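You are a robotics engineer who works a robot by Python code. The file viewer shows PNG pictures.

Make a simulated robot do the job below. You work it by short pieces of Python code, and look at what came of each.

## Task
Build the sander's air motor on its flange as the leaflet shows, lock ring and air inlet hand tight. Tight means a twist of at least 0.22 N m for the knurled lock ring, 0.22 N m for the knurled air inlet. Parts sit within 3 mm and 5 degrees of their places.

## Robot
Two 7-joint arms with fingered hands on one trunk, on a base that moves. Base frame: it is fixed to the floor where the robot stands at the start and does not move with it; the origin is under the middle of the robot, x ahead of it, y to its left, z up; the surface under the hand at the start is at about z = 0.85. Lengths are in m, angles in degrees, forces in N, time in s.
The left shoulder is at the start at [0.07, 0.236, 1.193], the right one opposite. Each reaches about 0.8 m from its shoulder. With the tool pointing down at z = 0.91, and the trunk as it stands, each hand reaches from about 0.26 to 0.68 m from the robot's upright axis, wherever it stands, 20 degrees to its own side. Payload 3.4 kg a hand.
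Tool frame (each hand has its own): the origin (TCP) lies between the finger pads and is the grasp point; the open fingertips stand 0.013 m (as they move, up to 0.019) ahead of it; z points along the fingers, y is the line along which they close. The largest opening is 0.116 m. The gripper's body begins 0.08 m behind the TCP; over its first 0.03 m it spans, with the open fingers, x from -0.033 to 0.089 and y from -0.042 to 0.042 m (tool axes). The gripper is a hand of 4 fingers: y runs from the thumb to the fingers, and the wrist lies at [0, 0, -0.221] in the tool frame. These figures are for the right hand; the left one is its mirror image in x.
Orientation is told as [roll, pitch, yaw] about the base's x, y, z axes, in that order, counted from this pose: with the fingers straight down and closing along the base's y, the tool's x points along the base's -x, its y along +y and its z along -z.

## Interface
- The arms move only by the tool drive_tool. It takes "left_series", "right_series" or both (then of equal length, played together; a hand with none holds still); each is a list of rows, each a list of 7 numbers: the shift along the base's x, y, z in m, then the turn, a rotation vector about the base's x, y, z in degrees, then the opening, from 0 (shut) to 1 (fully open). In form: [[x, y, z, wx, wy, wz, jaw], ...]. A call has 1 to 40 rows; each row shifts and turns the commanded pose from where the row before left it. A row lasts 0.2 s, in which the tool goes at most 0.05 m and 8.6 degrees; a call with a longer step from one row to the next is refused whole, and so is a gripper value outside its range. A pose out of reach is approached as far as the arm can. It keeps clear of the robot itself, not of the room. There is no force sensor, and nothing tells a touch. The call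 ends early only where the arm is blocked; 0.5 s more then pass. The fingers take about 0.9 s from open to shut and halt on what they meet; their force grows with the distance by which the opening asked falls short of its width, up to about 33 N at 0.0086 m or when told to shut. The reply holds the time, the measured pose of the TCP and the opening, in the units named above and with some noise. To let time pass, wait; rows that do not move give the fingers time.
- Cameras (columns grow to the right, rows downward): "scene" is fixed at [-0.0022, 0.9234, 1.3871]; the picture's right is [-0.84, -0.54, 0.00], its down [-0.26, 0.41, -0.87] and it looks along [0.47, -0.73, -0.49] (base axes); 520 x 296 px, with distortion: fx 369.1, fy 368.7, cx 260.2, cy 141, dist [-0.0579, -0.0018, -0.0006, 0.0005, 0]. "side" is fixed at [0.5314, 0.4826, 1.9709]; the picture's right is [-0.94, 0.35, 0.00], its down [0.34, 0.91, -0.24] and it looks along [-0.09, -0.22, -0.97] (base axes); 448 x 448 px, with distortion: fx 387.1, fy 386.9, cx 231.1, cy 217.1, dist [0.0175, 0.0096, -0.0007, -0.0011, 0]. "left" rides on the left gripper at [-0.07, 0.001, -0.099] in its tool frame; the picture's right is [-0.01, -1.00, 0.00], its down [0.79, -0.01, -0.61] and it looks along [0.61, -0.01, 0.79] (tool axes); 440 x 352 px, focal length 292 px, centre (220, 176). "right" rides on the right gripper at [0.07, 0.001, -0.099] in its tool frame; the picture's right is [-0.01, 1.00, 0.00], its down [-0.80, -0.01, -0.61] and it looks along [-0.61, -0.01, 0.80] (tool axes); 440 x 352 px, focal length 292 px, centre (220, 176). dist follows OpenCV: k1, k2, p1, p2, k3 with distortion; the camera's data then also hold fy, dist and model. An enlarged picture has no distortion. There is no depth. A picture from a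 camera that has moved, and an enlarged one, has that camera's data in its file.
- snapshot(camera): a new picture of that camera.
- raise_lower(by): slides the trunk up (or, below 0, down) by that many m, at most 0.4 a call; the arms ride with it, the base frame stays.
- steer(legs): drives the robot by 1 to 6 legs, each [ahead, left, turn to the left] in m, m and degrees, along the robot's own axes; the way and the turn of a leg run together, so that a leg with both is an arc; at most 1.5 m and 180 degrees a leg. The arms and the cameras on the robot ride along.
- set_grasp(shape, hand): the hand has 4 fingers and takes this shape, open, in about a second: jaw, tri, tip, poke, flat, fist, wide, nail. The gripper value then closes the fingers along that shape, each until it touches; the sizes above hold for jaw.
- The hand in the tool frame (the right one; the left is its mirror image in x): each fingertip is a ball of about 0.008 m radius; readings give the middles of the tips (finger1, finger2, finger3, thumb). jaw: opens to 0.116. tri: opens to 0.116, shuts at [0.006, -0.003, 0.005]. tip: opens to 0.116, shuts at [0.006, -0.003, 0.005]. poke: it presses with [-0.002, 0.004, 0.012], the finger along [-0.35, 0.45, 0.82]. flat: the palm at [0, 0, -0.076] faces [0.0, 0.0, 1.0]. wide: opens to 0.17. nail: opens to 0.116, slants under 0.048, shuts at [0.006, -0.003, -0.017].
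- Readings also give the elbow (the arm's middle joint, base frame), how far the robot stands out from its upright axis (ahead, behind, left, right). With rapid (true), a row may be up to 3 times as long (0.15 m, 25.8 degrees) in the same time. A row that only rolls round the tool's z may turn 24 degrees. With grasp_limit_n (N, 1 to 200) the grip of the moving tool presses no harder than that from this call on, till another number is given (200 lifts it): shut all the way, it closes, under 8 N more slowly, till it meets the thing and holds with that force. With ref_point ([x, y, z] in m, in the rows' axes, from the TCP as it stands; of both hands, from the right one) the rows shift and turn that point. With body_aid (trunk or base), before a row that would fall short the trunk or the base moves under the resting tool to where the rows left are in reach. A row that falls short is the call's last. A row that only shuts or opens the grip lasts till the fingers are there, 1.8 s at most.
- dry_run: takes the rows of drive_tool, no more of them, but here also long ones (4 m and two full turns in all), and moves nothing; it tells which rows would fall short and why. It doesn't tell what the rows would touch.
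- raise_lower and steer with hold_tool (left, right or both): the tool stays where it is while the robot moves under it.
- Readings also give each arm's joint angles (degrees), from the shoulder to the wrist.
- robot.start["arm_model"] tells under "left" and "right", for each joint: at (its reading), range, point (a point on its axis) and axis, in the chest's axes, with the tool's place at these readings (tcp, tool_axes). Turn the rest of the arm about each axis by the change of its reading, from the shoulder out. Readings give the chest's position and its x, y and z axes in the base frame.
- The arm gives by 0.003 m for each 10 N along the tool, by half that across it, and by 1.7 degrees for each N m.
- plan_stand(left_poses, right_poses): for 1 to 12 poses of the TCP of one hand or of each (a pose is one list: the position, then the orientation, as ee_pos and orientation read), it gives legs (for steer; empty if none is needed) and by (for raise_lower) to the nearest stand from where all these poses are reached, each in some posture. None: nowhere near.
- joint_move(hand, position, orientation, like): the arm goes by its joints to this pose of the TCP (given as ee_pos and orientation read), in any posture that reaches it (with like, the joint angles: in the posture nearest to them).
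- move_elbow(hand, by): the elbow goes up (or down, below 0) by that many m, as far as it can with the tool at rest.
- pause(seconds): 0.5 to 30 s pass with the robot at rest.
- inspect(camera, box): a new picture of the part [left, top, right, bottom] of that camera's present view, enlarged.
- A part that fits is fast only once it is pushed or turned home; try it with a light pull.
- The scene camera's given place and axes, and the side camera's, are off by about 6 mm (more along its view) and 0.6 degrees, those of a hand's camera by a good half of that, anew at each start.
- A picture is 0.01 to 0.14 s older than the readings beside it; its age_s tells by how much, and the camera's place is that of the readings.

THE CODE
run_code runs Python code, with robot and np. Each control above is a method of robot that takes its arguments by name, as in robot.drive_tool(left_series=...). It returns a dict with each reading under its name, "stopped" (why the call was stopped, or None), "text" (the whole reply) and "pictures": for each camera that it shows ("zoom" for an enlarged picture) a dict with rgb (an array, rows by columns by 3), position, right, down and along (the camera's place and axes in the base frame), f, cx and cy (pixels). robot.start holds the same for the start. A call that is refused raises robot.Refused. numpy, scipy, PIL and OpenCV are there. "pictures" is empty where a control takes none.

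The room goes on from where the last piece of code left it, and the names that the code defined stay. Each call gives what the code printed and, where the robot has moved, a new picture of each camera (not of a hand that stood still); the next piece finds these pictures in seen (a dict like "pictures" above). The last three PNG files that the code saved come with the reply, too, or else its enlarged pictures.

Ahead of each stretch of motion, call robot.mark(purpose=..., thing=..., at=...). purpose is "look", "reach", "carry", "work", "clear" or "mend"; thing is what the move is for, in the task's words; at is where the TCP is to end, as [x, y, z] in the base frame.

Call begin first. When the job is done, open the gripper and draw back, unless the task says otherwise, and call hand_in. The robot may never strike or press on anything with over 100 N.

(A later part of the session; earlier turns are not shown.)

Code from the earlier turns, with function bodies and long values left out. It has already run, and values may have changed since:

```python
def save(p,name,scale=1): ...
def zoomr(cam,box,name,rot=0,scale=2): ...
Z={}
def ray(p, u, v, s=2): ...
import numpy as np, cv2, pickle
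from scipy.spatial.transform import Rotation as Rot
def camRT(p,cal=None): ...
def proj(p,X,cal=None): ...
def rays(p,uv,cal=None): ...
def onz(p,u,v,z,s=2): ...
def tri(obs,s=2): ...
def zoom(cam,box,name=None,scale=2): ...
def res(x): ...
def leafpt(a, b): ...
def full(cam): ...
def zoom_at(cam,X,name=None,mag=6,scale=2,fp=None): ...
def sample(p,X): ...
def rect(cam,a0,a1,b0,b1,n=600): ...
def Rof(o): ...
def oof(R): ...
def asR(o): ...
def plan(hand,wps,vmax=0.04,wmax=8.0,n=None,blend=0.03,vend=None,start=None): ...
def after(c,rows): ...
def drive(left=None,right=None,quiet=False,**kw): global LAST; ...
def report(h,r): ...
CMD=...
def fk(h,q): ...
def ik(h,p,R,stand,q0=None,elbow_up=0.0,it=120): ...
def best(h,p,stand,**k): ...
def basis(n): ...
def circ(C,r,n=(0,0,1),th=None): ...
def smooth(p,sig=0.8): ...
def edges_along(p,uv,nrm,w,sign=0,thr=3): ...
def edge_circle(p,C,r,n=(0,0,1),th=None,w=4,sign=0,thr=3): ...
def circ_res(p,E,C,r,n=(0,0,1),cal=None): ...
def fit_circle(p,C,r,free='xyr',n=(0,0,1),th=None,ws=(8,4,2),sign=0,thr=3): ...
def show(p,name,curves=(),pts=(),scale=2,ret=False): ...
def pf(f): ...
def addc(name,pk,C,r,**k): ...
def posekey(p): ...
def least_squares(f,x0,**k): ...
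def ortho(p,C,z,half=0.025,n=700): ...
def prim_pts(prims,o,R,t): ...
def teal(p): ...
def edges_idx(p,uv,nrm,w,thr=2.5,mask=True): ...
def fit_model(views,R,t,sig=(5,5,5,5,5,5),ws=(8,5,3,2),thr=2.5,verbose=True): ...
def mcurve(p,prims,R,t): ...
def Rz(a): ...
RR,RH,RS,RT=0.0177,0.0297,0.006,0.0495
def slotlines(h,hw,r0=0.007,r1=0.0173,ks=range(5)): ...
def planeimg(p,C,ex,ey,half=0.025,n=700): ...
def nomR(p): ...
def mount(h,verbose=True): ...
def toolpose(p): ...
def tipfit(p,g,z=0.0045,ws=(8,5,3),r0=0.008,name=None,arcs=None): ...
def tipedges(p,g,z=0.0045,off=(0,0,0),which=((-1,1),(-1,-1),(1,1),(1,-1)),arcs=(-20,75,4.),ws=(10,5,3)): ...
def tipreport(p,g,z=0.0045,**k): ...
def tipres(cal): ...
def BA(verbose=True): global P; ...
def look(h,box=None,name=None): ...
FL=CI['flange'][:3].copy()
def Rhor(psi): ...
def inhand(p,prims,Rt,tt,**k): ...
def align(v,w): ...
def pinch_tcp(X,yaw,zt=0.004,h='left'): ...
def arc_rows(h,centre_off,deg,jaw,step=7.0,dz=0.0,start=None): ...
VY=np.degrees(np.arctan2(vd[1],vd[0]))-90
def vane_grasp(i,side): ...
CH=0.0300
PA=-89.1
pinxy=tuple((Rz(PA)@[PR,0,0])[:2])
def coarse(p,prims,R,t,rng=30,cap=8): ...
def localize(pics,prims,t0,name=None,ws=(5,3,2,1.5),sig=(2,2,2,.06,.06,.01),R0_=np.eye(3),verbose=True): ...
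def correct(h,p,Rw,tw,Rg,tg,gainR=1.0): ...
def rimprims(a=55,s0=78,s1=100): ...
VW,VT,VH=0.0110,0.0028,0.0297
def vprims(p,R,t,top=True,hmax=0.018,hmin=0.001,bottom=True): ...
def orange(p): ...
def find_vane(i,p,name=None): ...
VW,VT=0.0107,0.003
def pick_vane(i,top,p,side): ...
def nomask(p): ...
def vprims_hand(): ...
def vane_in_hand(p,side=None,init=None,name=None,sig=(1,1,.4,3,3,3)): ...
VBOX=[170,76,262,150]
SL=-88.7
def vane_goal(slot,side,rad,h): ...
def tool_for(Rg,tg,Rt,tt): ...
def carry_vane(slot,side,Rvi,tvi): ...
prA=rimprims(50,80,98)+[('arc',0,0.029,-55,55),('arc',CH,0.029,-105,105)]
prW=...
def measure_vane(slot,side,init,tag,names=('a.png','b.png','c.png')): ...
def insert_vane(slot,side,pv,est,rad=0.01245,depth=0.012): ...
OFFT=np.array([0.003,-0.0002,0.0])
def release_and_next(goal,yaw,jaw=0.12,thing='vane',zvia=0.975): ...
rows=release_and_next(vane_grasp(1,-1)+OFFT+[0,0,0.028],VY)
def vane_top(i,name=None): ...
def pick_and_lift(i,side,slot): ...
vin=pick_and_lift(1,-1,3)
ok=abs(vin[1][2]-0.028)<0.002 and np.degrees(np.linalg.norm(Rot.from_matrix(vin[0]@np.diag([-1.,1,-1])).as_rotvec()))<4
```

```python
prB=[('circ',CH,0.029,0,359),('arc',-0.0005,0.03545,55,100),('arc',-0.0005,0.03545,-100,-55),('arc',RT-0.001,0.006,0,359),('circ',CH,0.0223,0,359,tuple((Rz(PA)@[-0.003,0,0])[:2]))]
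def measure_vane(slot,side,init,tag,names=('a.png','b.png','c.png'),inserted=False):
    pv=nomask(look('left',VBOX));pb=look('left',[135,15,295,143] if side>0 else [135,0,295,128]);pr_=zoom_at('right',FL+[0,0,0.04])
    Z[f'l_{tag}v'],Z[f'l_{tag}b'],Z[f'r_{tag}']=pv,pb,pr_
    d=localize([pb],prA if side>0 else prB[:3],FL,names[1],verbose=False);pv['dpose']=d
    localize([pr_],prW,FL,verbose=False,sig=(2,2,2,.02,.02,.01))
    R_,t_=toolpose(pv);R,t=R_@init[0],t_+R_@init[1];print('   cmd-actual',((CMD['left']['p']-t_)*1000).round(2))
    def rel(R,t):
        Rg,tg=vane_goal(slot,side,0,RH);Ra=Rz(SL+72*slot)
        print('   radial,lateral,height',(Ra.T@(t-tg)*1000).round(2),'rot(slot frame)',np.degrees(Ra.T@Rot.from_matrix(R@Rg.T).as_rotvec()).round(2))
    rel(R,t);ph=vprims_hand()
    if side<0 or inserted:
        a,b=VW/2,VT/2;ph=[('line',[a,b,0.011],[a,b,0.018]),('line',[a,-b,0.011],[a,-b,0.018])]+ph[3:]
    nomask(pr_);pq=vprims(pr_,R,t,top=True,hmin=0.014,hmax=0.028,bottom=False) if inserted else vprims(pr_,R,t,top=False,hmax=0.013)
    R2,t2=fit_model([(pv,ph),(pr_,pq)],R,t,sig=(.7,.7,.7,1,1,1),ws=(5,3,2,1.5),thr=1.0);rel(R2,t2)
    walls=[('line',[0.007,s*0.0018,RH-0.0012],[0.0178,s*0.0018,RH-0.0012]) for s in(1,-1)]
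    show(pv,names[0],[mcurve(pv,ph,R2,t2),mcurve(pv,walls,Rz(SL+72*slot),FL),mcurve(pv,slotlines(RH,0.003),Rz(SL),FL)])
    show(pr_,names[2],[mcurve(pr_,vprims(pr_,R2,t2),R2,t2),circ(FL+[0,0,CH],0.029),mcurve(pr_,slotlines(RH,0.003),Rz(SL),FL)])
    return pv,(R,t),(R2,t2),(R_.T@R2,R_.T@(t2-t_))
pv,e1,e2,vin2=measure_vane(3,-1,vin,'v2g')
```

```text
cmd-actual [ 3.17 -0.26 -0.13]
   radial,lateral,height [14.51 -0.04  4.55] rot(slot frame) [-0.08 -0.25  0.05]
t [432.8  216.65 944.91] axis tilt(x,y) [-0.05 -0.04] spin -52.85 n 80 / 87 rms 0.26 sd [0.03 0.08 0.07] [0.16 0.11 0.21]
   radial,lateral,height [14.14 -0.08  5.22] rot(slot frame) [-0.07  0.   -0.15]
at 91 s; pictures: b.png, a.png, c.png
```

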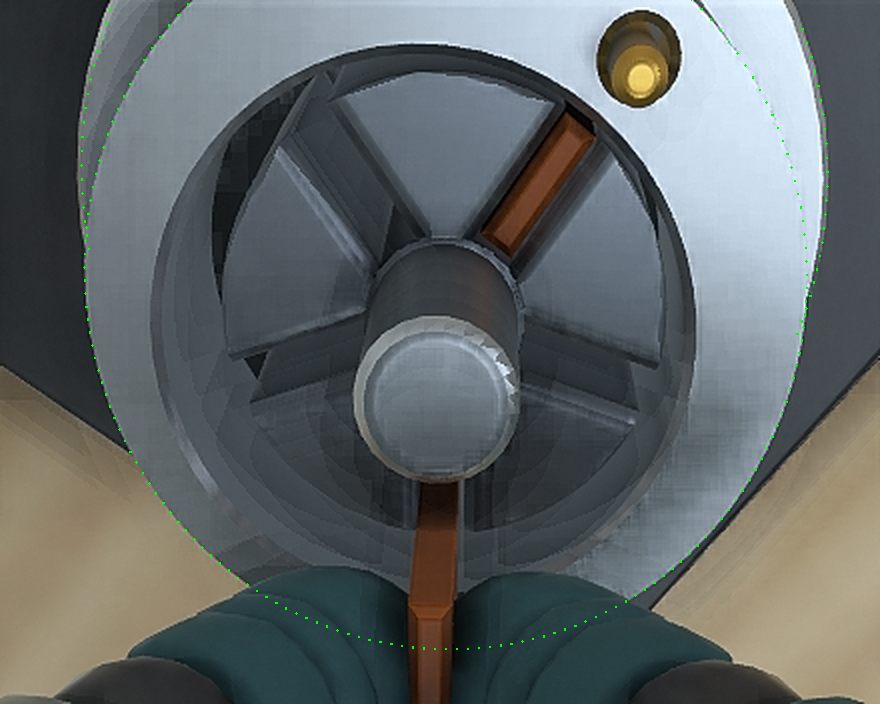

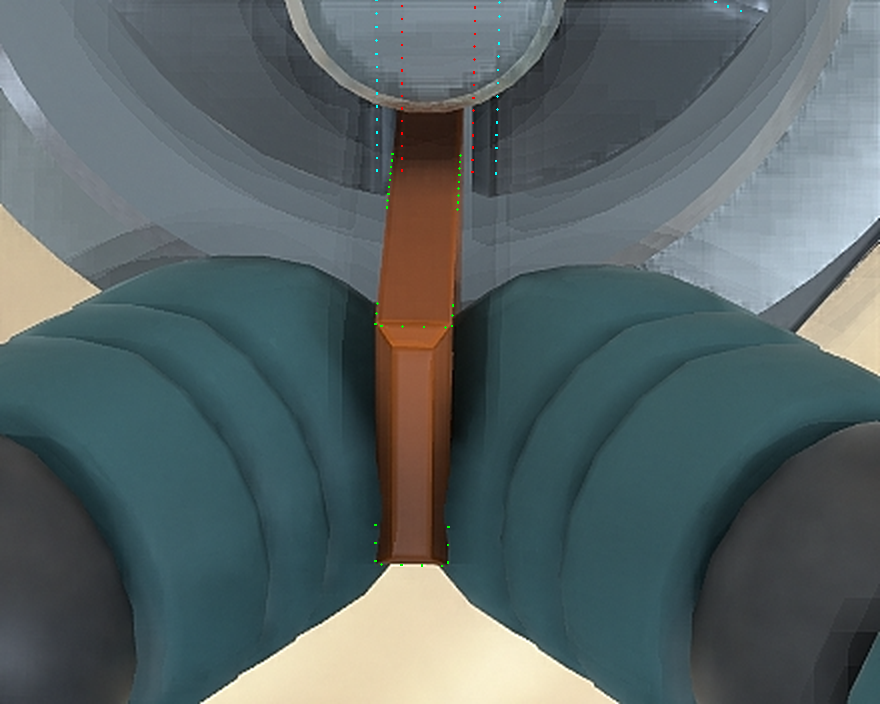

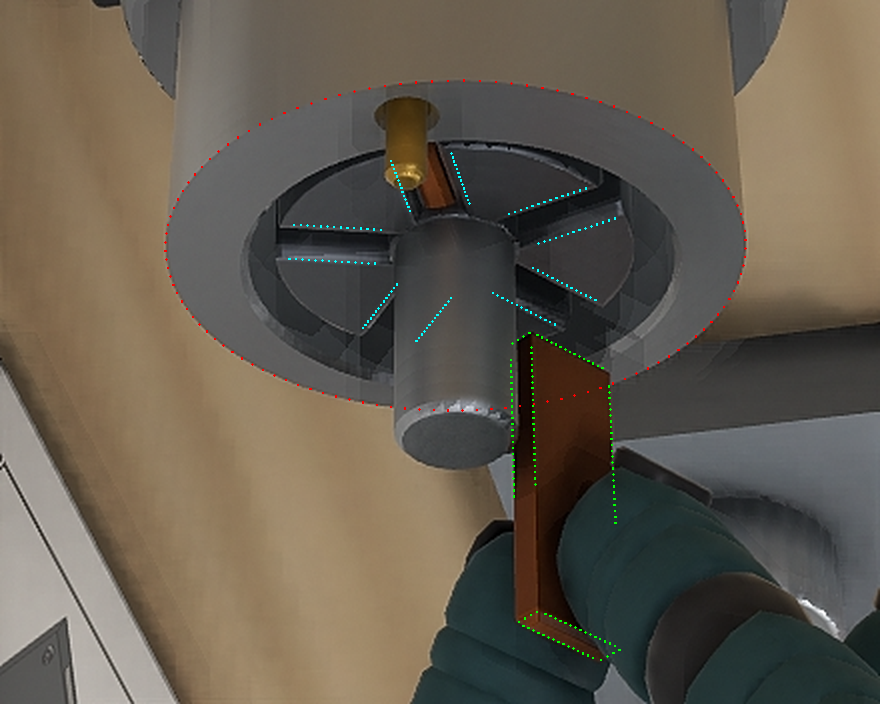

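```python
def finish_vane(slot,side,pv,e2,vin,tag,goal,yaw,rad=0.0127,**k):
    r=insert_vane(slot,side,pv,e2,rad=rad)
    pv,e1,e2,v3=measure_vane(slot,side,vin,tag,names=('b.png',None,None),inserted=True)
    moved=np.linalg.norm((v3[1]+v3[0]@[0,0,VH])-(vin[1]+vin[0]@[0,0,VH]));h=e2[1][2]-FL[2]-RH
    print('top moved in hand',round(moved*1000,2),'height',round(h*1000,1))
    if h<-0.0095 and moved<0.0012:
        rows=release_and_next(goal,yaw,**k);zoom_at('right',FL+[0,0,0.04],'c.png');return rows
rows=finish_vane(3,-1,pv,e2,vin2,'v2h',vane_grasp(2,1)+OFFT+[0,0,0.028],VY,rad=0.0128)
```

```text
left t 92.7 cmd [0.4236 0.2314 0.9557] [  1.27   0.36 -51.77] 0.0 | read [0.4192, 0.2326, 0.9558] [1.2, 0.8, -51.9] gap 0.0 q [77.2, 37.9, -80.5, 119.0, -99.0, 97.3, -62.0]
   cmd-actual [ 3.38 -1.1  -1.05]
   radial,lateral,height [ 13.62  -0.33 -11.09] rot(slot frame) [-0.07 -0.04 -0.12]
t [433.22 216.53 928.13] axis tilt(x,y) [ 0.11 -0.31] spin -52.95 n 50 / 72 rms 0.26 sd [0.2  0.29 0.04] [0.56 0.42 0.3 ]
   radial,lateral,height [ 13.79  -0.34 -11.56] rot(slot frame) [-0.1  -0.31 -0.26]
top moved in hand 0.47 height -11.6
11 every row is in reach
at 94 s; pictures: scene, left, side, b.png, a.png, c.png
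```

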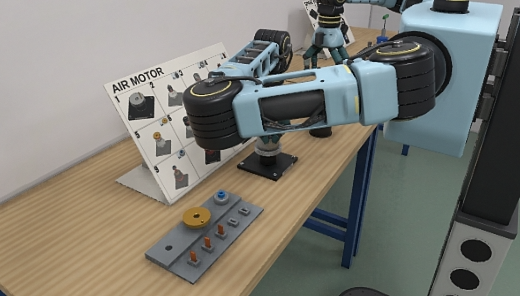

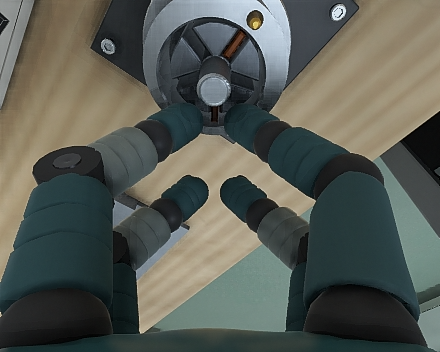

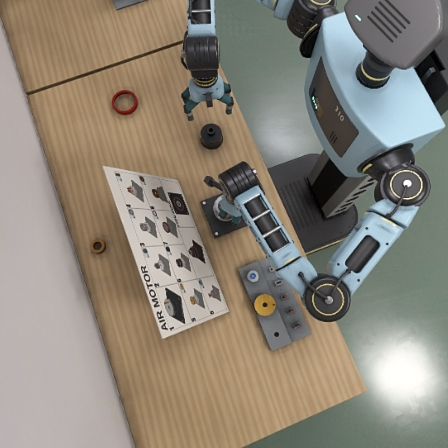

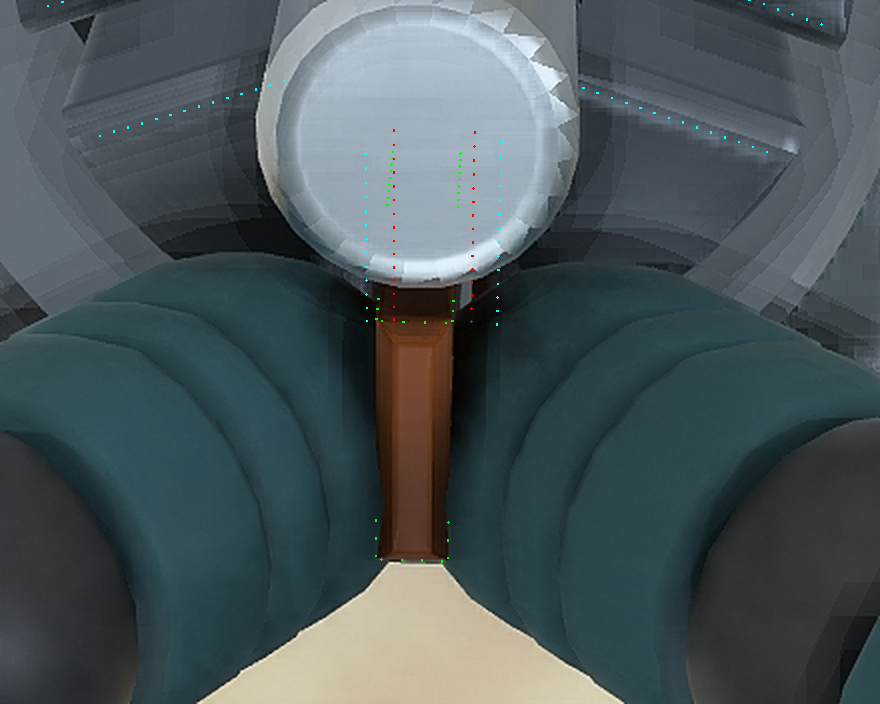

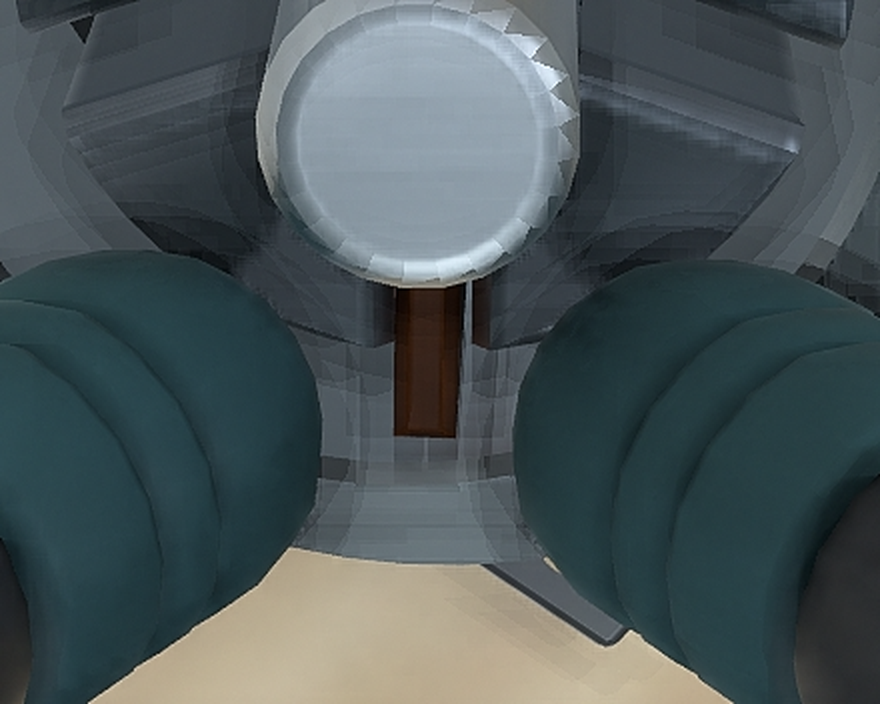

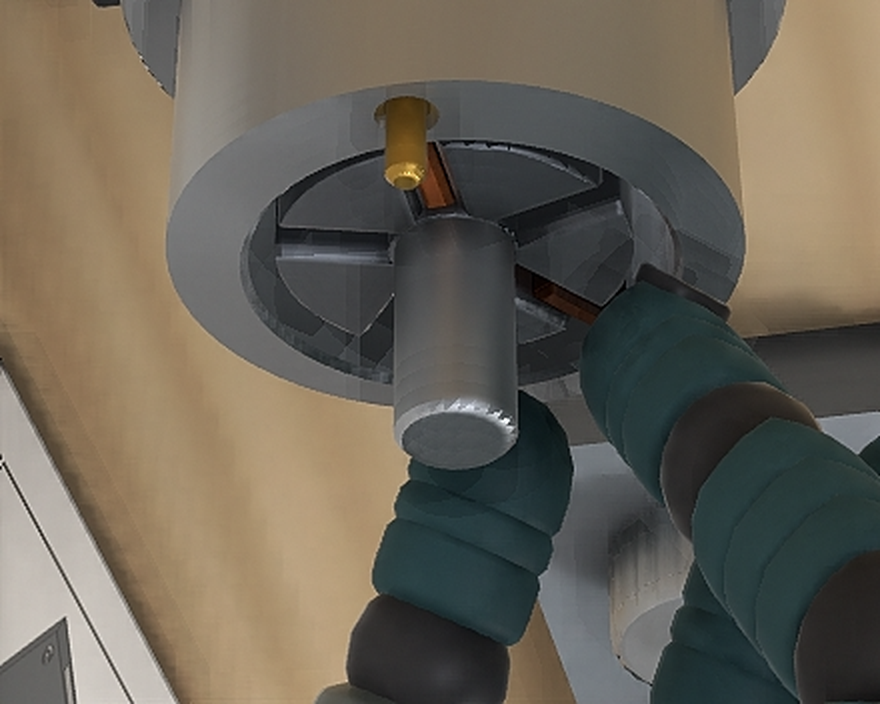

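```python
r=drive(rows)
def fetch(i,side,slot,tag):
    vin=pick_and_lift(i,side,slot)
    ok=abs(vin[1][2]-0.028)<0.002 and np.degrees(np.linalg.norm(Rot.from_matrix(vin[0]@np.diag([-1.,1,-1])).as_rotvec()))<4
    if ok and carry_vane(slot,side,*vin): return measure_vane(slot,side,vin,tag)
Z['side_f3']=zoom_at('side',FL+[0,0,0.03]);Z['r_f3']=zoom_at('right',FL+[0,0,0.03])
pv,e1,e2,vin2=fetch(2,1,1,'v3g')
```

```text
left t 97.2 cmd [0.3593 0.4929 0.912 ] [0.   0.   1.15] 0.12 | read [0.3559, 0.4932, 0.9125] [-0.2, 0.3, 1.1] gap 0.0125 q [64.1, 97.6, -77.7, 133.6, -96.7, 78.0, -51.9]
t [373.11 493.27 856.27] axis tilt(x,y) [0.02 0.2 ] spin 1.19 n 61 / 64 rms 0.2 sd [0.52 0.11 0.29] [0.23 0.3  0.28]
vane top in tool [-17.92  -0.17  26.72] tool [0.3549 0.4933 0.9118] [-0.23  0.26  1.03]
shift [  0.3  -0.4 -27.7]
left t 99.3 cmd [0.3596 0.4925 0.8843] [0.   0.   1.15] 0.0 | read [0.3563, 0.4924, 0.884] [-0.2, 0.2, 1.0] gap 0.0 q [61.0, 95.6, -80.2, 131.8, -100.8, 74.0, -51.0]
[[-0.019, 0.0084, 0.0052], [0.0189, 0.0067, 0.0041], [0.0188, -0.0053, 0.004], [-0.0194, -0.007, 0.004]]
left t 100.7 cmd [0.3596 0.4925 0.9093] [0.   0.   1.15] 0.0 | read [0.3561, 0.4917, 0.9096] [-0.2, 0.0, 1.1] gap 0.0 q [63.0, 97.3, -77.2, 133.3, -97.2, 77.5, -51.8]
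t [372.74 495.84 881.65] axis tilt(x,y) [-1.01 -0.85] spin 2.83 n 51 / 61 rms 0.27 sd [0.12 0.04 0.27] [0.1  0.15 0.24]
  vane bottom in tool [-17.3    0.96  28.15] rot [-0.91 -1.22 -1.88]
14 every row is in reach
left t 105.0 cmd [0.4421 0.2059 0.9727] [ -0.87   1.01 -18.59] 0.0 | read [0.4387, 0.2053, 0.9721] [-1.0, 1.0, -18.6] gap 0.0 q [80.0, 32.3, -79.3, 111.4, -94.7, 97.7, -30.6]
   cmd-actual [ 4.1  -0.48  1.6 ]
   radial,lateral,height [13.39 -0.03  2.97] rot(slot frame) [ 0.03 -0.25 -0.07]
t [454.18 201.42 943.68] axis tilt(x,y) [ 0.96 -0.07] spin -17.56 n 70 / 84 rms 0.37 sd [0.03 0.05 0.06] [0.11 0.12 0.31]
   radial,lateral,height [13.47 -0.06  3.99] rot(slot frame) [-0.21  0.94 -0.86]
at 105 s; pictures: scene, left, side, b.png, a.png, c.png
```

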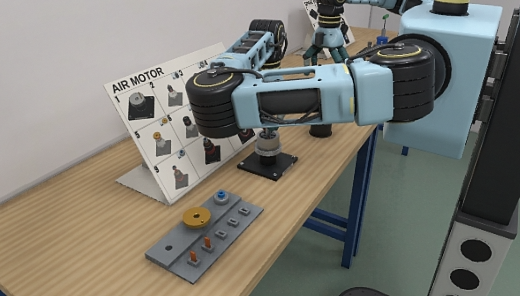

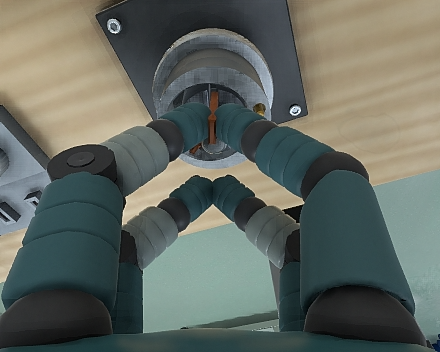

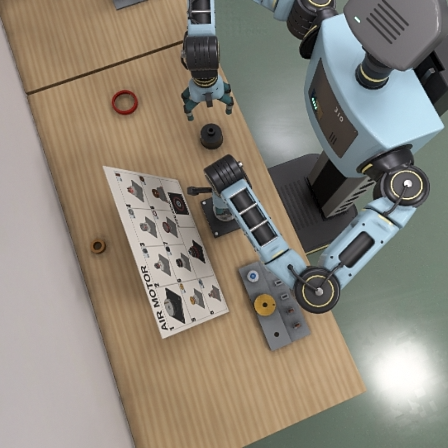

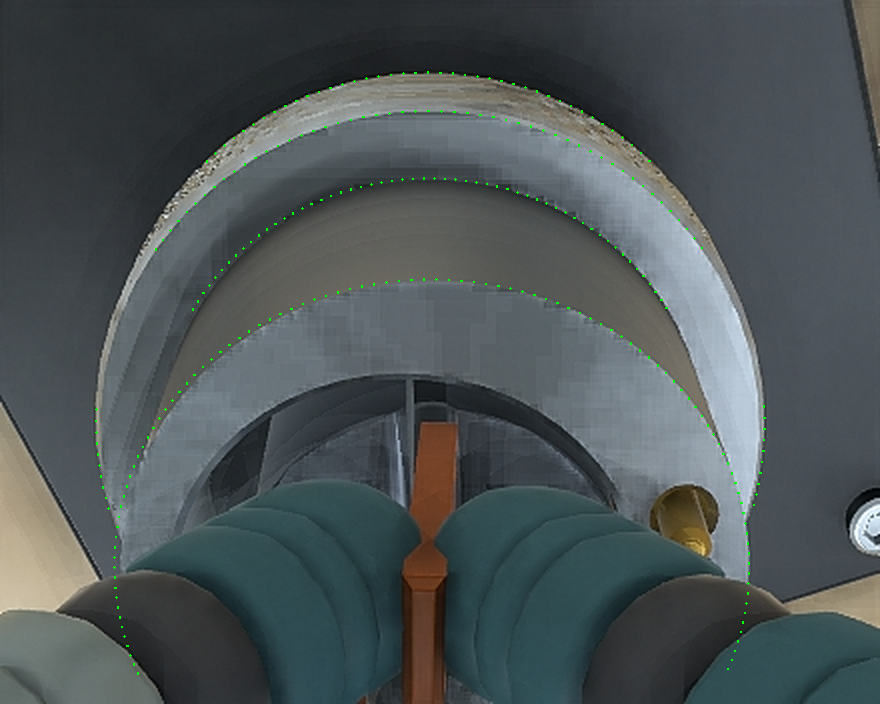

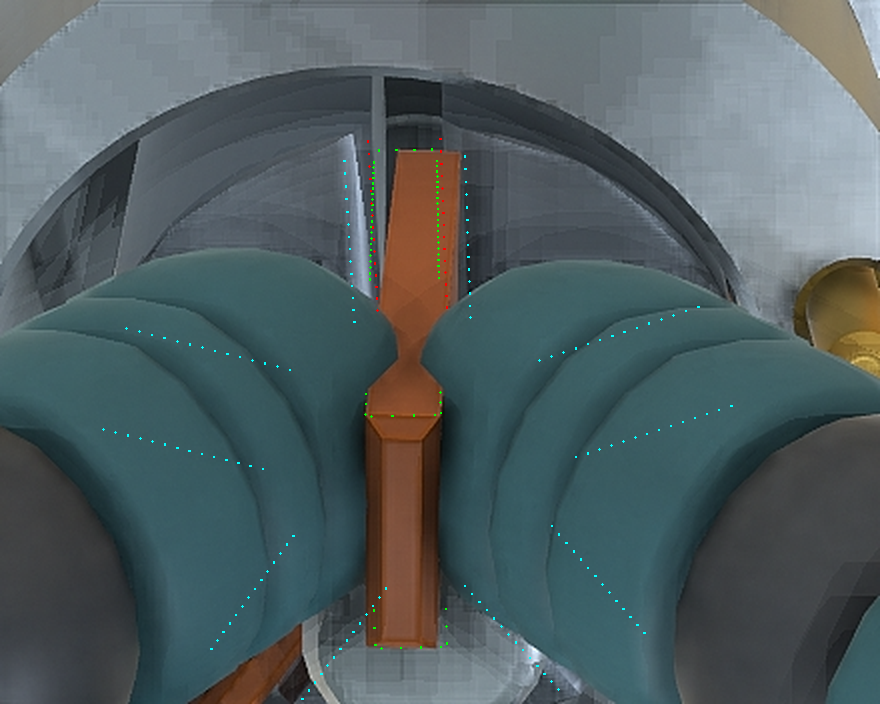

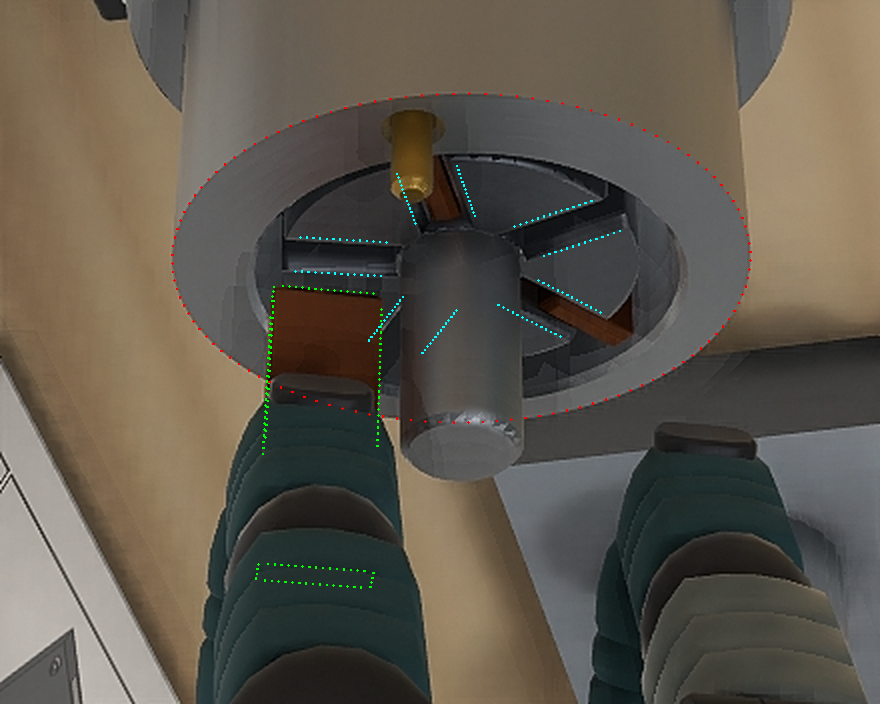

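```python
def redpic(p):
    q={k:v for k,v in p.items() if not k.startswith('sm')};im=smooth(p,0.7)
    red=np.clip(((im[...,0]-im[...,1])/(im.sum(-1)+10)-0.03)/0.17,0,1)*100
    q['rgb']=np.repeat(red[...,None],3,2);return nomask(q)
def vane_views(p,hmin=0.001,bottom=True):
    a,b,c=VW/2,VT/2,0.0008
    S=[('line',[a,b,hmin],[a,b,0.016]),('line',[a,-b,hmin],[a,-b,0.016]),('line',[-a,-b,VH-c],[-a,b,VH-c]),
       ('line',[-a,b,VH-c],[-a+0.003,b,VH-c]),('line',[-a,-b,VH-c],[-a+0.003,-b,VH-c]),('line',[a,b,VH-0.003],[a,b,VH-c]),('line',[a,-b,VH-0.003],[a,-b,VH-c]),('line',[a-0.002,b,VH-c],[a,b,VH-c]),('line',[a-0.002,-b,VH-c],[a,-b,VH-c])]
    if bottom: S.append(('line',[a,-b,c],[a,b,c]))
    return [(redpic(p),S),(nomask(p),[('line',[a,-b,VH-c],[a,b,VH-c])])]
def vane_in_hand(p,side=None,init=None,name=None,sig=(1,1.5,.4,4,2,4)):
    R_,t_=toolpose(p)
    Rt,tt=init if init else (np.diag([-1.,1,-1]),np.array([-0.019+0.0015*side,0,-0.0015+VH]))
    vw=vane_views(p);R,t=R_@Rt,t_+R_@tt
    R,t=fit_model(vw[:1],R,t,sig=sig,ws=(16,12,8,5),thr=4,verbose=False)
    R,t=fit_model(vw,R,t,sig=sig,ws=(4,2,1.5),thr=1.0)
    if name: show(p,name,[mcurve(p,vw[0][1]+vw[1][1],R,t)])
    Rt,tt=R_.T@R,R_.T@(t-t_);print('  vane bottom in tool',(tt*1000).round(2),'rot',np.degrees(Rot.from_matrix(Rt@np.diag([-1.,1,-1])).as_rotvec()).round(2));return Rt,tt
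vane_in_hand(Z['l_v1e'],1)
borexy=tuple((Rz(PA)@[-0.003,0,0])[:2])
prA=rimprims(50,80,98)+[('arc',0,0.029,-55,55),('arc',CH,0.029,-75,75),('arc',CH,0.0223,-60,60,borexy),('circ',CH,0.00312,0,359,pinxy)]
def measure_vane(slot,side,init,tag,names=('a.png','b.png','c.png'),inserted=False):
    pv=nomask(look('left',VBOX));pb=look('left',[135,15,295,143] if side>0 else [135,0,295,128]);pr_=zoom_at('right',FL+[0,0,0.04])
    Z[f'l_{tag}v'],Z[f'l_{tag}b'],Z[f'r_{tag}']=pv,pb,pr_
    d=localize([pb],prA if side>0 else prB[:3]+[('circ',CH,0.00312,0,359,pinxy)],FL,names[1],verbose=False);pv['dpose']=d
    localize([pr_],prW,FL,verbose=False,sig=(2,2,2,.02,.02,.01))
    if side>0 and not inserted: init=vane_in_hand(pv,init=init)
    R_,t_=toolpose(pv);R,t=R_@init[0],t_+R_@init[1];print('   cmd-actual',((CMD['left']['p']-t_)*1000).round(2))
    def rel(R,t):
        Rg,tg=vane_goal(slot,side,0,RH);Ra=Rz(SL+72*slot)
        print('   radial,lateral,height',(Ra.T@(t-tg)*1000).round(2),'rot(slot frame)',np.degrees(Ra.T@Rot.from_matrix(R@Rg.T).as_rotvec()).round(2))
    rel(R,t);vw=vane_views(pv,0.012,False) if (side<0 or inserted) else vane_views(pv)
    if not inserted: vw.append((redpic(pr_),vprims(pr_,R,t,top=False,hmax=0.010)))
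    R2,t2=fit_model(vw,R,t,sig=(.7,.7,.7,1.5,1.5,1.5),ws=(6,4,2,1.5),thr=2.0);rel(R2,t2)
    walls=[('line',[0.007,s*0.0018,RH-0.0012],[0.0178,s*0.0018,RH-0.0012]) for s in(1,-1)]
    show(pv,names[0],[mcurve(pv,vw[0][1]+vw[1][1],R2,t2),mcurve(pv,walls,Rz(SL+72*slot),FL),mcurve(pv,slotlines(RH,0.003),Rz(SL),FL)])
    show(pr_,names[2],[mcurve(pr_,vprims(pr_,R2,t2),R2,t2),circ(FL+[0,0,CH],0.029),mcurve(pr_,slotlines(RH,0.003),Rz(SL),FL)])
    return pv,(R,t),(R2,t2),(R_.T@R2,R_.T@(t2-t_))
pv,e1,e2,vin2=measure_vane(1,1,vin2,'v3g')
```

```text
t [440.67 188.2  945.28] axis tilt(x,y) [ 0.05 -0.82] spin -88.56 n 57 / 65 rms 0.32 sd [0.04 0.12 0.27] [0.14 0.08 0.26]
  vane bottom in tool [-17.17   0.08  27.63] rot [-1.23 -0.29  0.93]
t [453.9  200.54 944.14] axis tilt(x,y) [1.94 2.03] spin -19.4 n 52 / 60 rms 0.38 sd [0.14 0.06 0.36] [0.09 0.12 0.25]
  vane bottom in tool [-17.29  -0.05  27.07] rot [1.64 0.22 0.74]
   cmd-actual [ 4.01 -0.48  1.22]
   radial,lateral,height [13.45 -0.99  4.45] rot(slot frame) [-2.53  1.22 -2.68]
t [453.94 200.54 944.28] axis tilt(x,y) [1.96 1.97] spin -19.53 n 94 / 101 rms 0.3 sd [0.03 0.04 0.04] [0.08 0.09 0.25]
   radial,lateral,height [13.49 -0.98  4.59] rot(slot frame) [-2.48  1.26 -2.8 ]
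at 105 s; pictures: b.png, a.png, c.png
```

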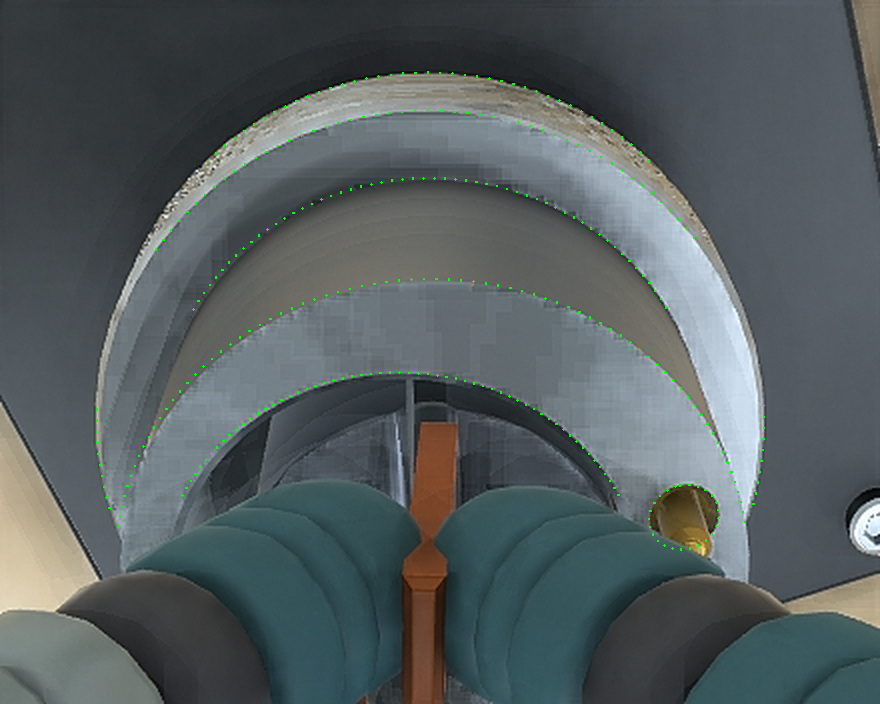

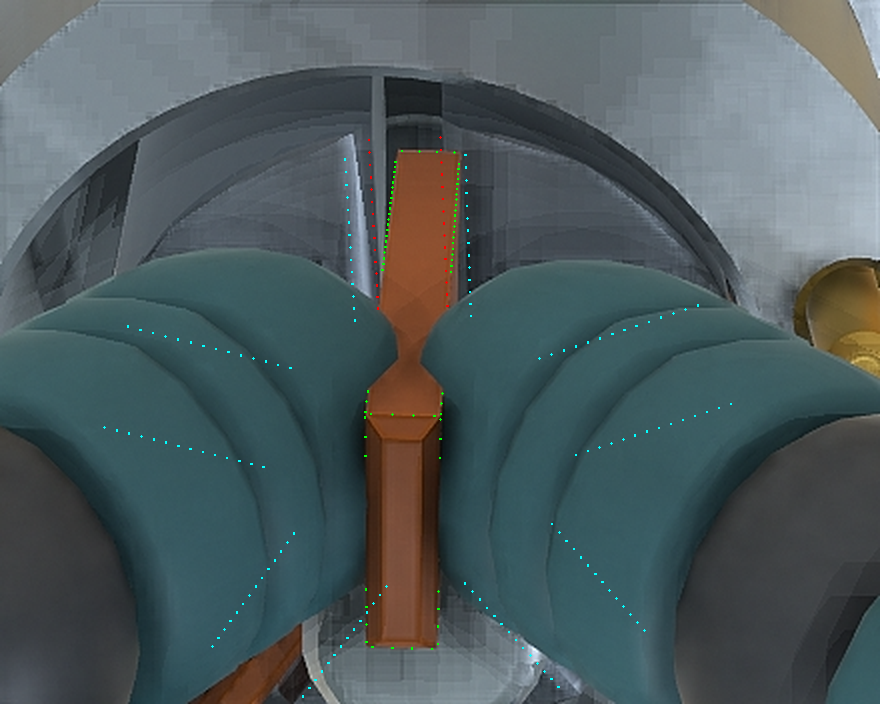

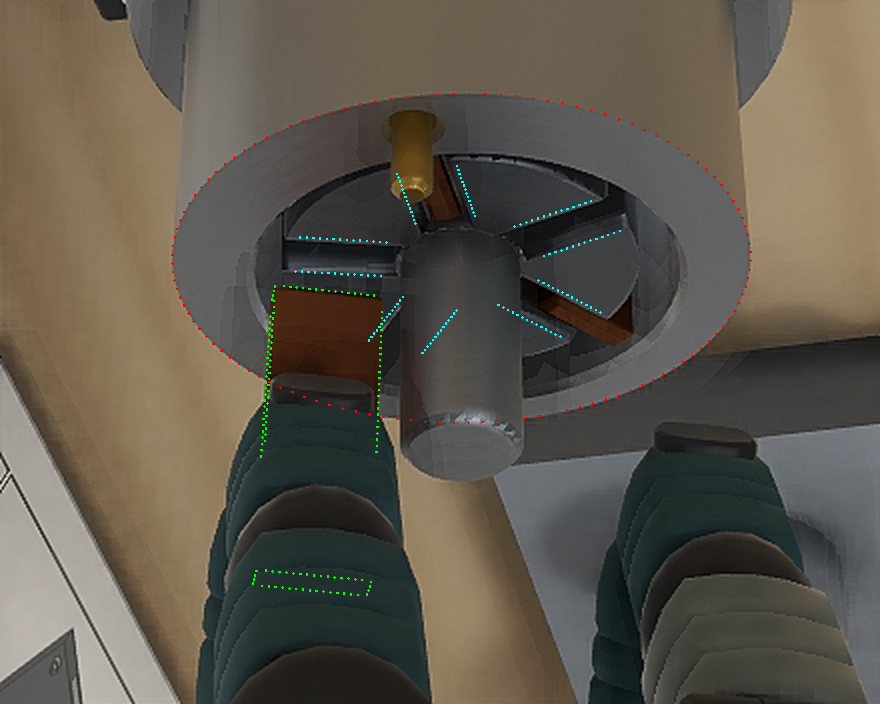

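```python
rows=finish_vane(1,1,pv,e2,vin2,'v3h',vane_grasp(3,-1)+OFFT+[0.0005,0,0.028],VY,rad=0.0125)
```

```text
left t 107.3 cmd [0.4403 0.2054 0.9557] [  1.63  -0.22 -15.76] 0.0 | read [0.4376, 0.206, 0.9553] [1.4, -0.2, -15.9] gap 0.0 q [79.1, 31.5, -81.7, 112.3, -98.5, 97.1, -26.2]
   cmd-actual [ 3.82 -0.57  1.37]
   radial,lateral,height [ 12.57   0.01 -12.21] rot(slot frame) [-0.2   0.2  -0.14]
t [453.32 201.61 927.47] axis tilt(x,y) [0.45 0.32] spin -16.97 n 27 / 36 rms 0.34 sd [0.42 0.17 0.44] [0.27 0.58 0.27]
   radial,lateral,height [ 12.58  -0.14 -12.22] rot(slot frame) [-0.43  0.34 -0.27]
top moved in hand 0.1 height -12.2
13 every row is in reach
at 109 s; pictures: scene, left, side, b.png, a.png, c.png
```

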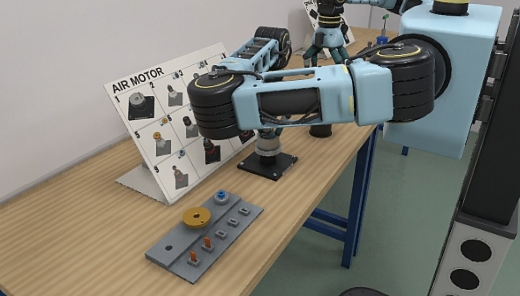

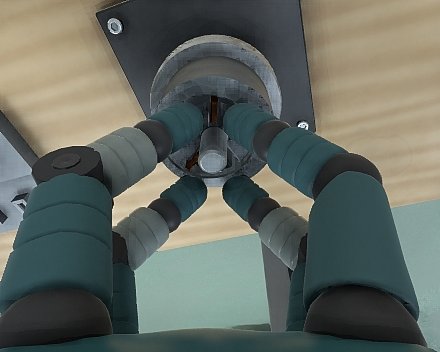

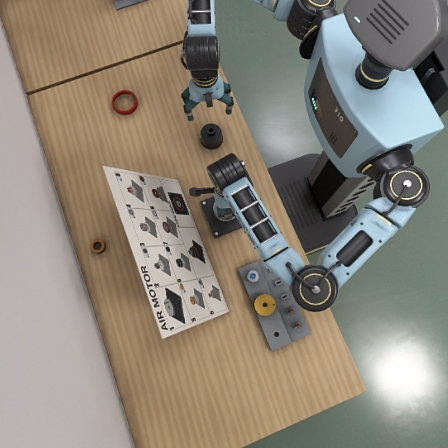

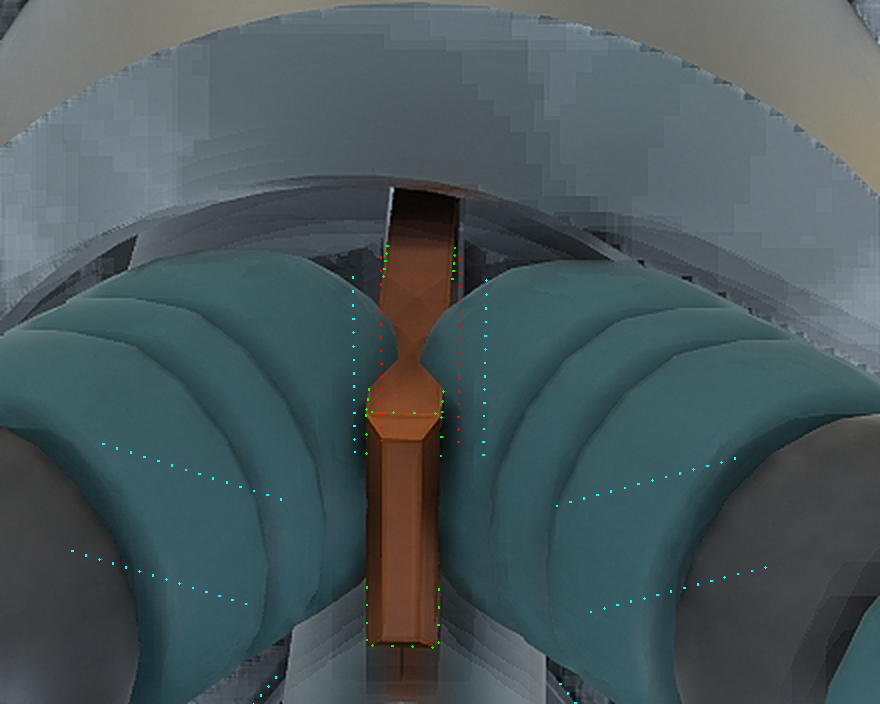

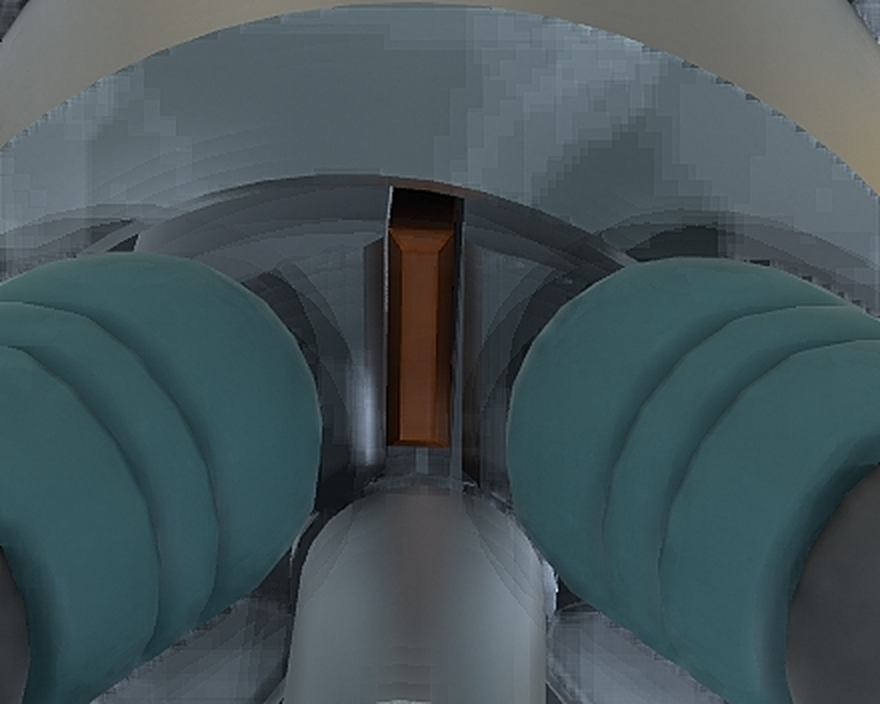

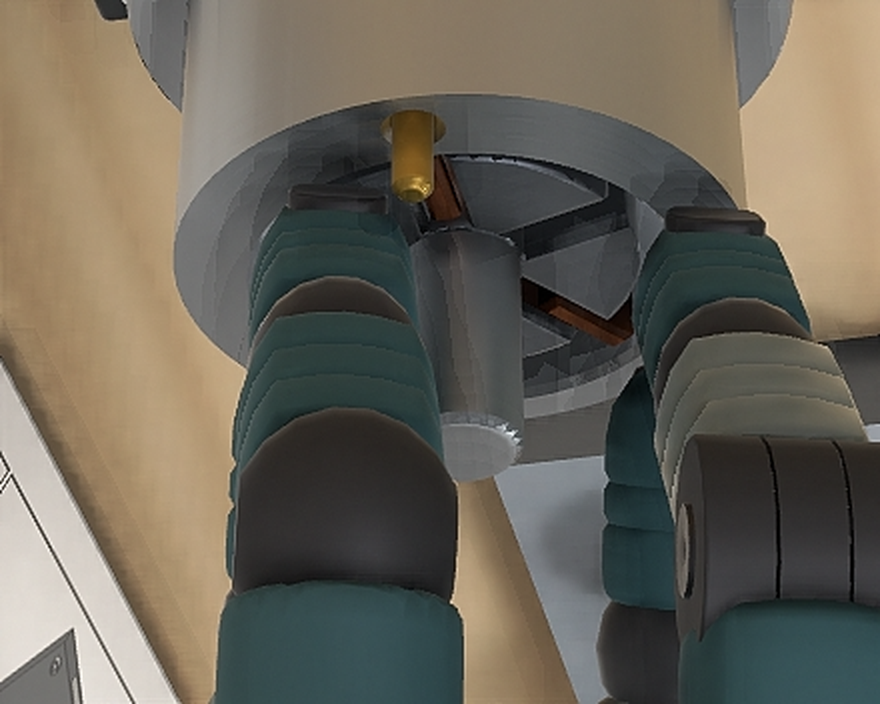

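```python
r=drive(rows)
OFFL=np.array([0.0036,-0.0005,0.0003])
pv,e1,e2,vin2=fetch(3,-1,4,'v4g')
```

```text
left t 112.6 cmd [0.3557 0.535  0.912 ] [0.   0.   1.15] 0.12 | read [0.352, 0.5348, 0.9115] [-0.1, -0.1, 0.8] gap 0.0128 q [65.0, 102.7, -79.7, 129.7, -94.9, 75.5, -61.1]
t [371.84 535.58 856.06] axis tilt(x,y) [0.02 0.17] spin 0.33 n 45 / 51 rms 0.32 sd [0.2  0.15 0.29] [0.33 0.3  0.35]
vane top in tool [-19.96   1.01  26.79] tool [0.3516 0.5345 0.9118] [-0.17  0.03  0.75]
shift [ -0.6   0.8 -27.8]
left t 114.8 cmd [0.3551 0.5358 0.8842] [0.   0.   1.15] 0.0 | read [0.3515, 0.5353, 0.8844] [-0.1, -0.1, 0.8] gap 0.0 q [62.1, 101.1, -82.4, 128.1, -98.3, 71.1, -60.5]
[[-0.0191, 0.0091, 0.0052], [0.0181, 0.0063, 0.0036], [0.0191, -0.0049, 0.004], [-0.0177, -0.0061, 0.0051]]
left t 116.4 cmd [0.3551 0.5358 0.9092] [0.   0.   1.15] 0.0 | read [0.3513, 0.5347, 0.9097] [-0.1, -0.1, 0.8] gap 0.0 q [66.8, 102.8, -81.5, 129.6, -95.2, 75.7, -61.4]
t [372.13 534.94 880.67] axis tilt(x,y) [1.38 0.91] spin 8.29 n 25 / 26 rms 0.23 sd [0.16 0.09 0.4 ] [0.23 0.19 0.61]
  vane bottom in tool [-20.36  -0.85  28.21] rot [ 0.6   1.4  -7.55]
Traceback (most recent call last):
  File "code80", line 4, in <module>
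    pv,e1,e2,vin2=fetch(3,-1,4,'v4g')
    ^^^^^^^^^^^^^
TypeError: cannot unpack non-iterable NoneType object
at 116 s; pictures: scene, left, side, a.png
```

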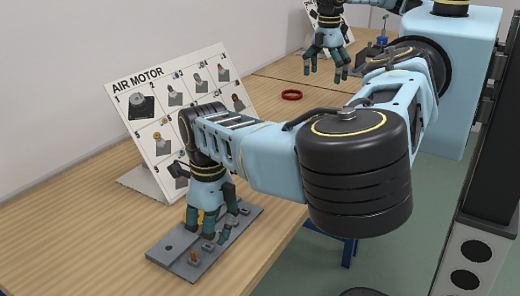

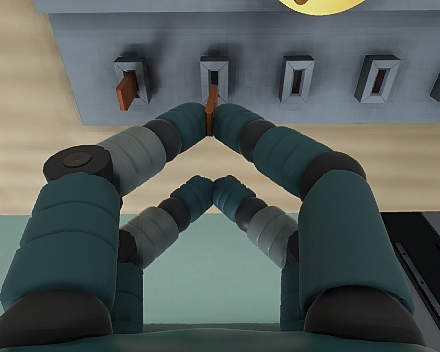

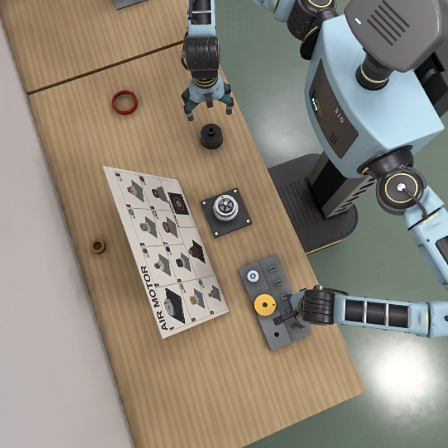

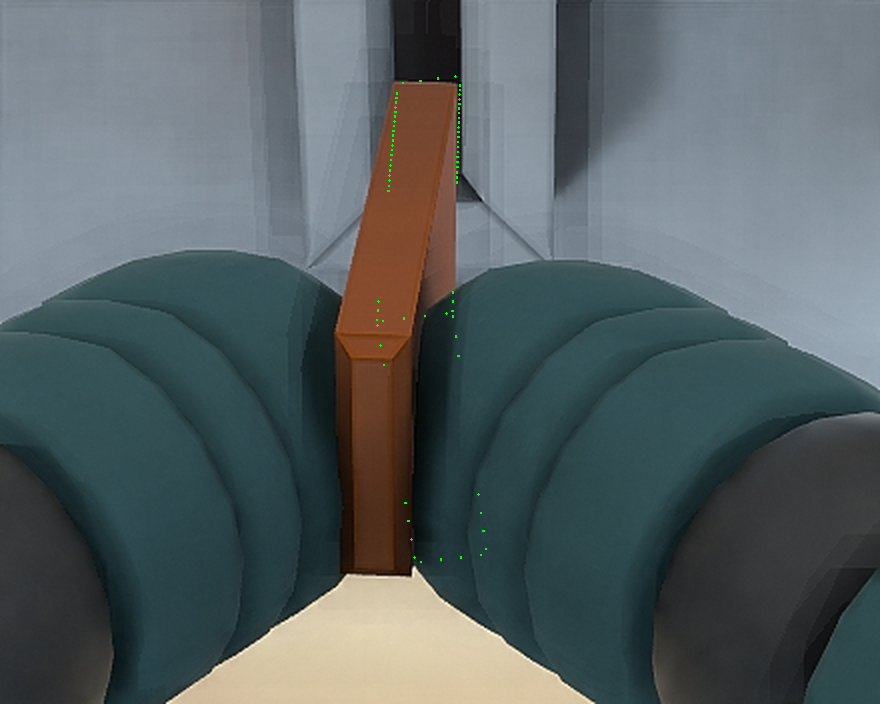

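```python
def vane_coarse(p,Rt,tt):
    R_,t_=toolpose(p);red=redpic(p)['rgb'][...,0]>50;im=smooth(p,1.0);tl=im[...,1]>1.25*im[...,0]
    W=np.where(red,1.0,np.where(tl,-0.15,-1.0));a,b=VW/2,VT/2
    Cn=np.array([[x,y,z] for x in(-a,a) for y in(-b,b) for z in(0.0008,VH-0.0008)]);best=None
    for dx in(-0.0007,0,0.0007):
      for yb in np.arange(-0.003,0.0031,0.0003):
        for yt in np.arange(-0.003,0.0031,0.0003):
            Rr_=Rot.from_rotvec([np.arctan2(yt-yb,VH),0,0]).as_matrix()@np.diag([-1.,1,-1]);t1=np.array([tt[0]+dx,yb,tt[2]])
            uv=proj(p,(Cn@Rr_.T+t1)@R_.T+t_);m=np.zeros(red.shape,np.uint8);cv2.fillConvexPoly(m,cv2.convexHull(np.rint(uv-.5).astype(np.int32)),1)
            s=W[m>0].sum()
            if best is None or s>best[0]: best=(s,Rr_,t1)
    return best[1],best[2]
def vane_views(p,hmin=0.001,bottom=True):
    a,b,c=VW/2,VT/2,0.0008
    S=[('line',[-a,-b,VH-c],[-a,b,VH-c]),('line',[-a,b,VH-c],[-a+0.003,b,VH-c]),('line',[-a,-b,VH-c],[-a+0.003,-b,VH-c]),('line',[a-0.003,b,VH-c],[a,b,VH-c]),('line',[a-0.003,-b,VH-c],[a,-b,VH-c])]
    if bottom: S.append(('line',[a,-b,c],[a,b,c]))
    S2=[('line',[a,b,hmin],[a,b,0.016]),('line',[a,-b,hmin],[a,-b,0.016]),('line',[a,-b,VH-c],[a,b,VH-c])]
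    return [(redpic(p),S),(nomask(p),S2)]
def vane_in_hand(p,side=None,init=None,name=None,sig=(1,1,.4,2,2,2)):
    R_,t_=toolpose(p)
    Rt,tt=init if init else vane_coarse(p,None,np.array([-0.019+0.0015*side,0,-0.0018+VH]))
    vw=vane_views(p);R,t=R_@Rt,t_+R_@tt
    R,t=fit_model(vw,R,t,sig=sig,ws=(7,5,3,2,1.5),thr=1.0)
    if name: show(p,name,[mcurve(p,vw[0][1]+vw[1][1],R,t)])
    Rt,tt=R_.T@R,R_.T@(t-t_);print('  vane bottom in tool',(tt*1000).round(2),'rot',np.degrees(Rot.from_matrix(Rt@np.diag([-1.,1,-1])).as_rotvec()).round(2));return Rt,tt
vane_in_hand(Z['l_v3gv'],1);vane_in_hand(Z['l_v1d'],1)
vin=vane_in_hand(look('left',VBOX),-1,name='a.png')
```

```text
t [453.62 200.62 943.43] axis tilt(x,y) [1.79 2.13] spin -19.47 n 48 / 52 rms 0.29 sd [0.11 0.06 0.27] [0.09 0.12 0.25]
  vane bottom in tool [-17.02  -0.05  27.78] rot [1.68 0.05 0.81]
t [375.13 410.14 881.55] axis tilt(x,y) [ 0.16 -1.46] spin 0.42 n 51 / 59 rms 0.21 sd [0.12 0.04 0.28] [0.1  0.14 0.29]
  vane bottom in tool [-16.94   0.08  27.68] rot [-1.26 -0.07  0.65]
t [372.38 535.8  881.18] axis tilt(x,y) [-0.15  3.9 ] spin 0.09 n 52 / 58 rms 0.21 sd [0.12 0.05 0.28] [0.11 0.16 0.36]
  vane bottom in tool [-20.63   0.01  27.7 ] rot [ 3.69 -0.16  0.67]
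at 116 s; pictures: a.png
```

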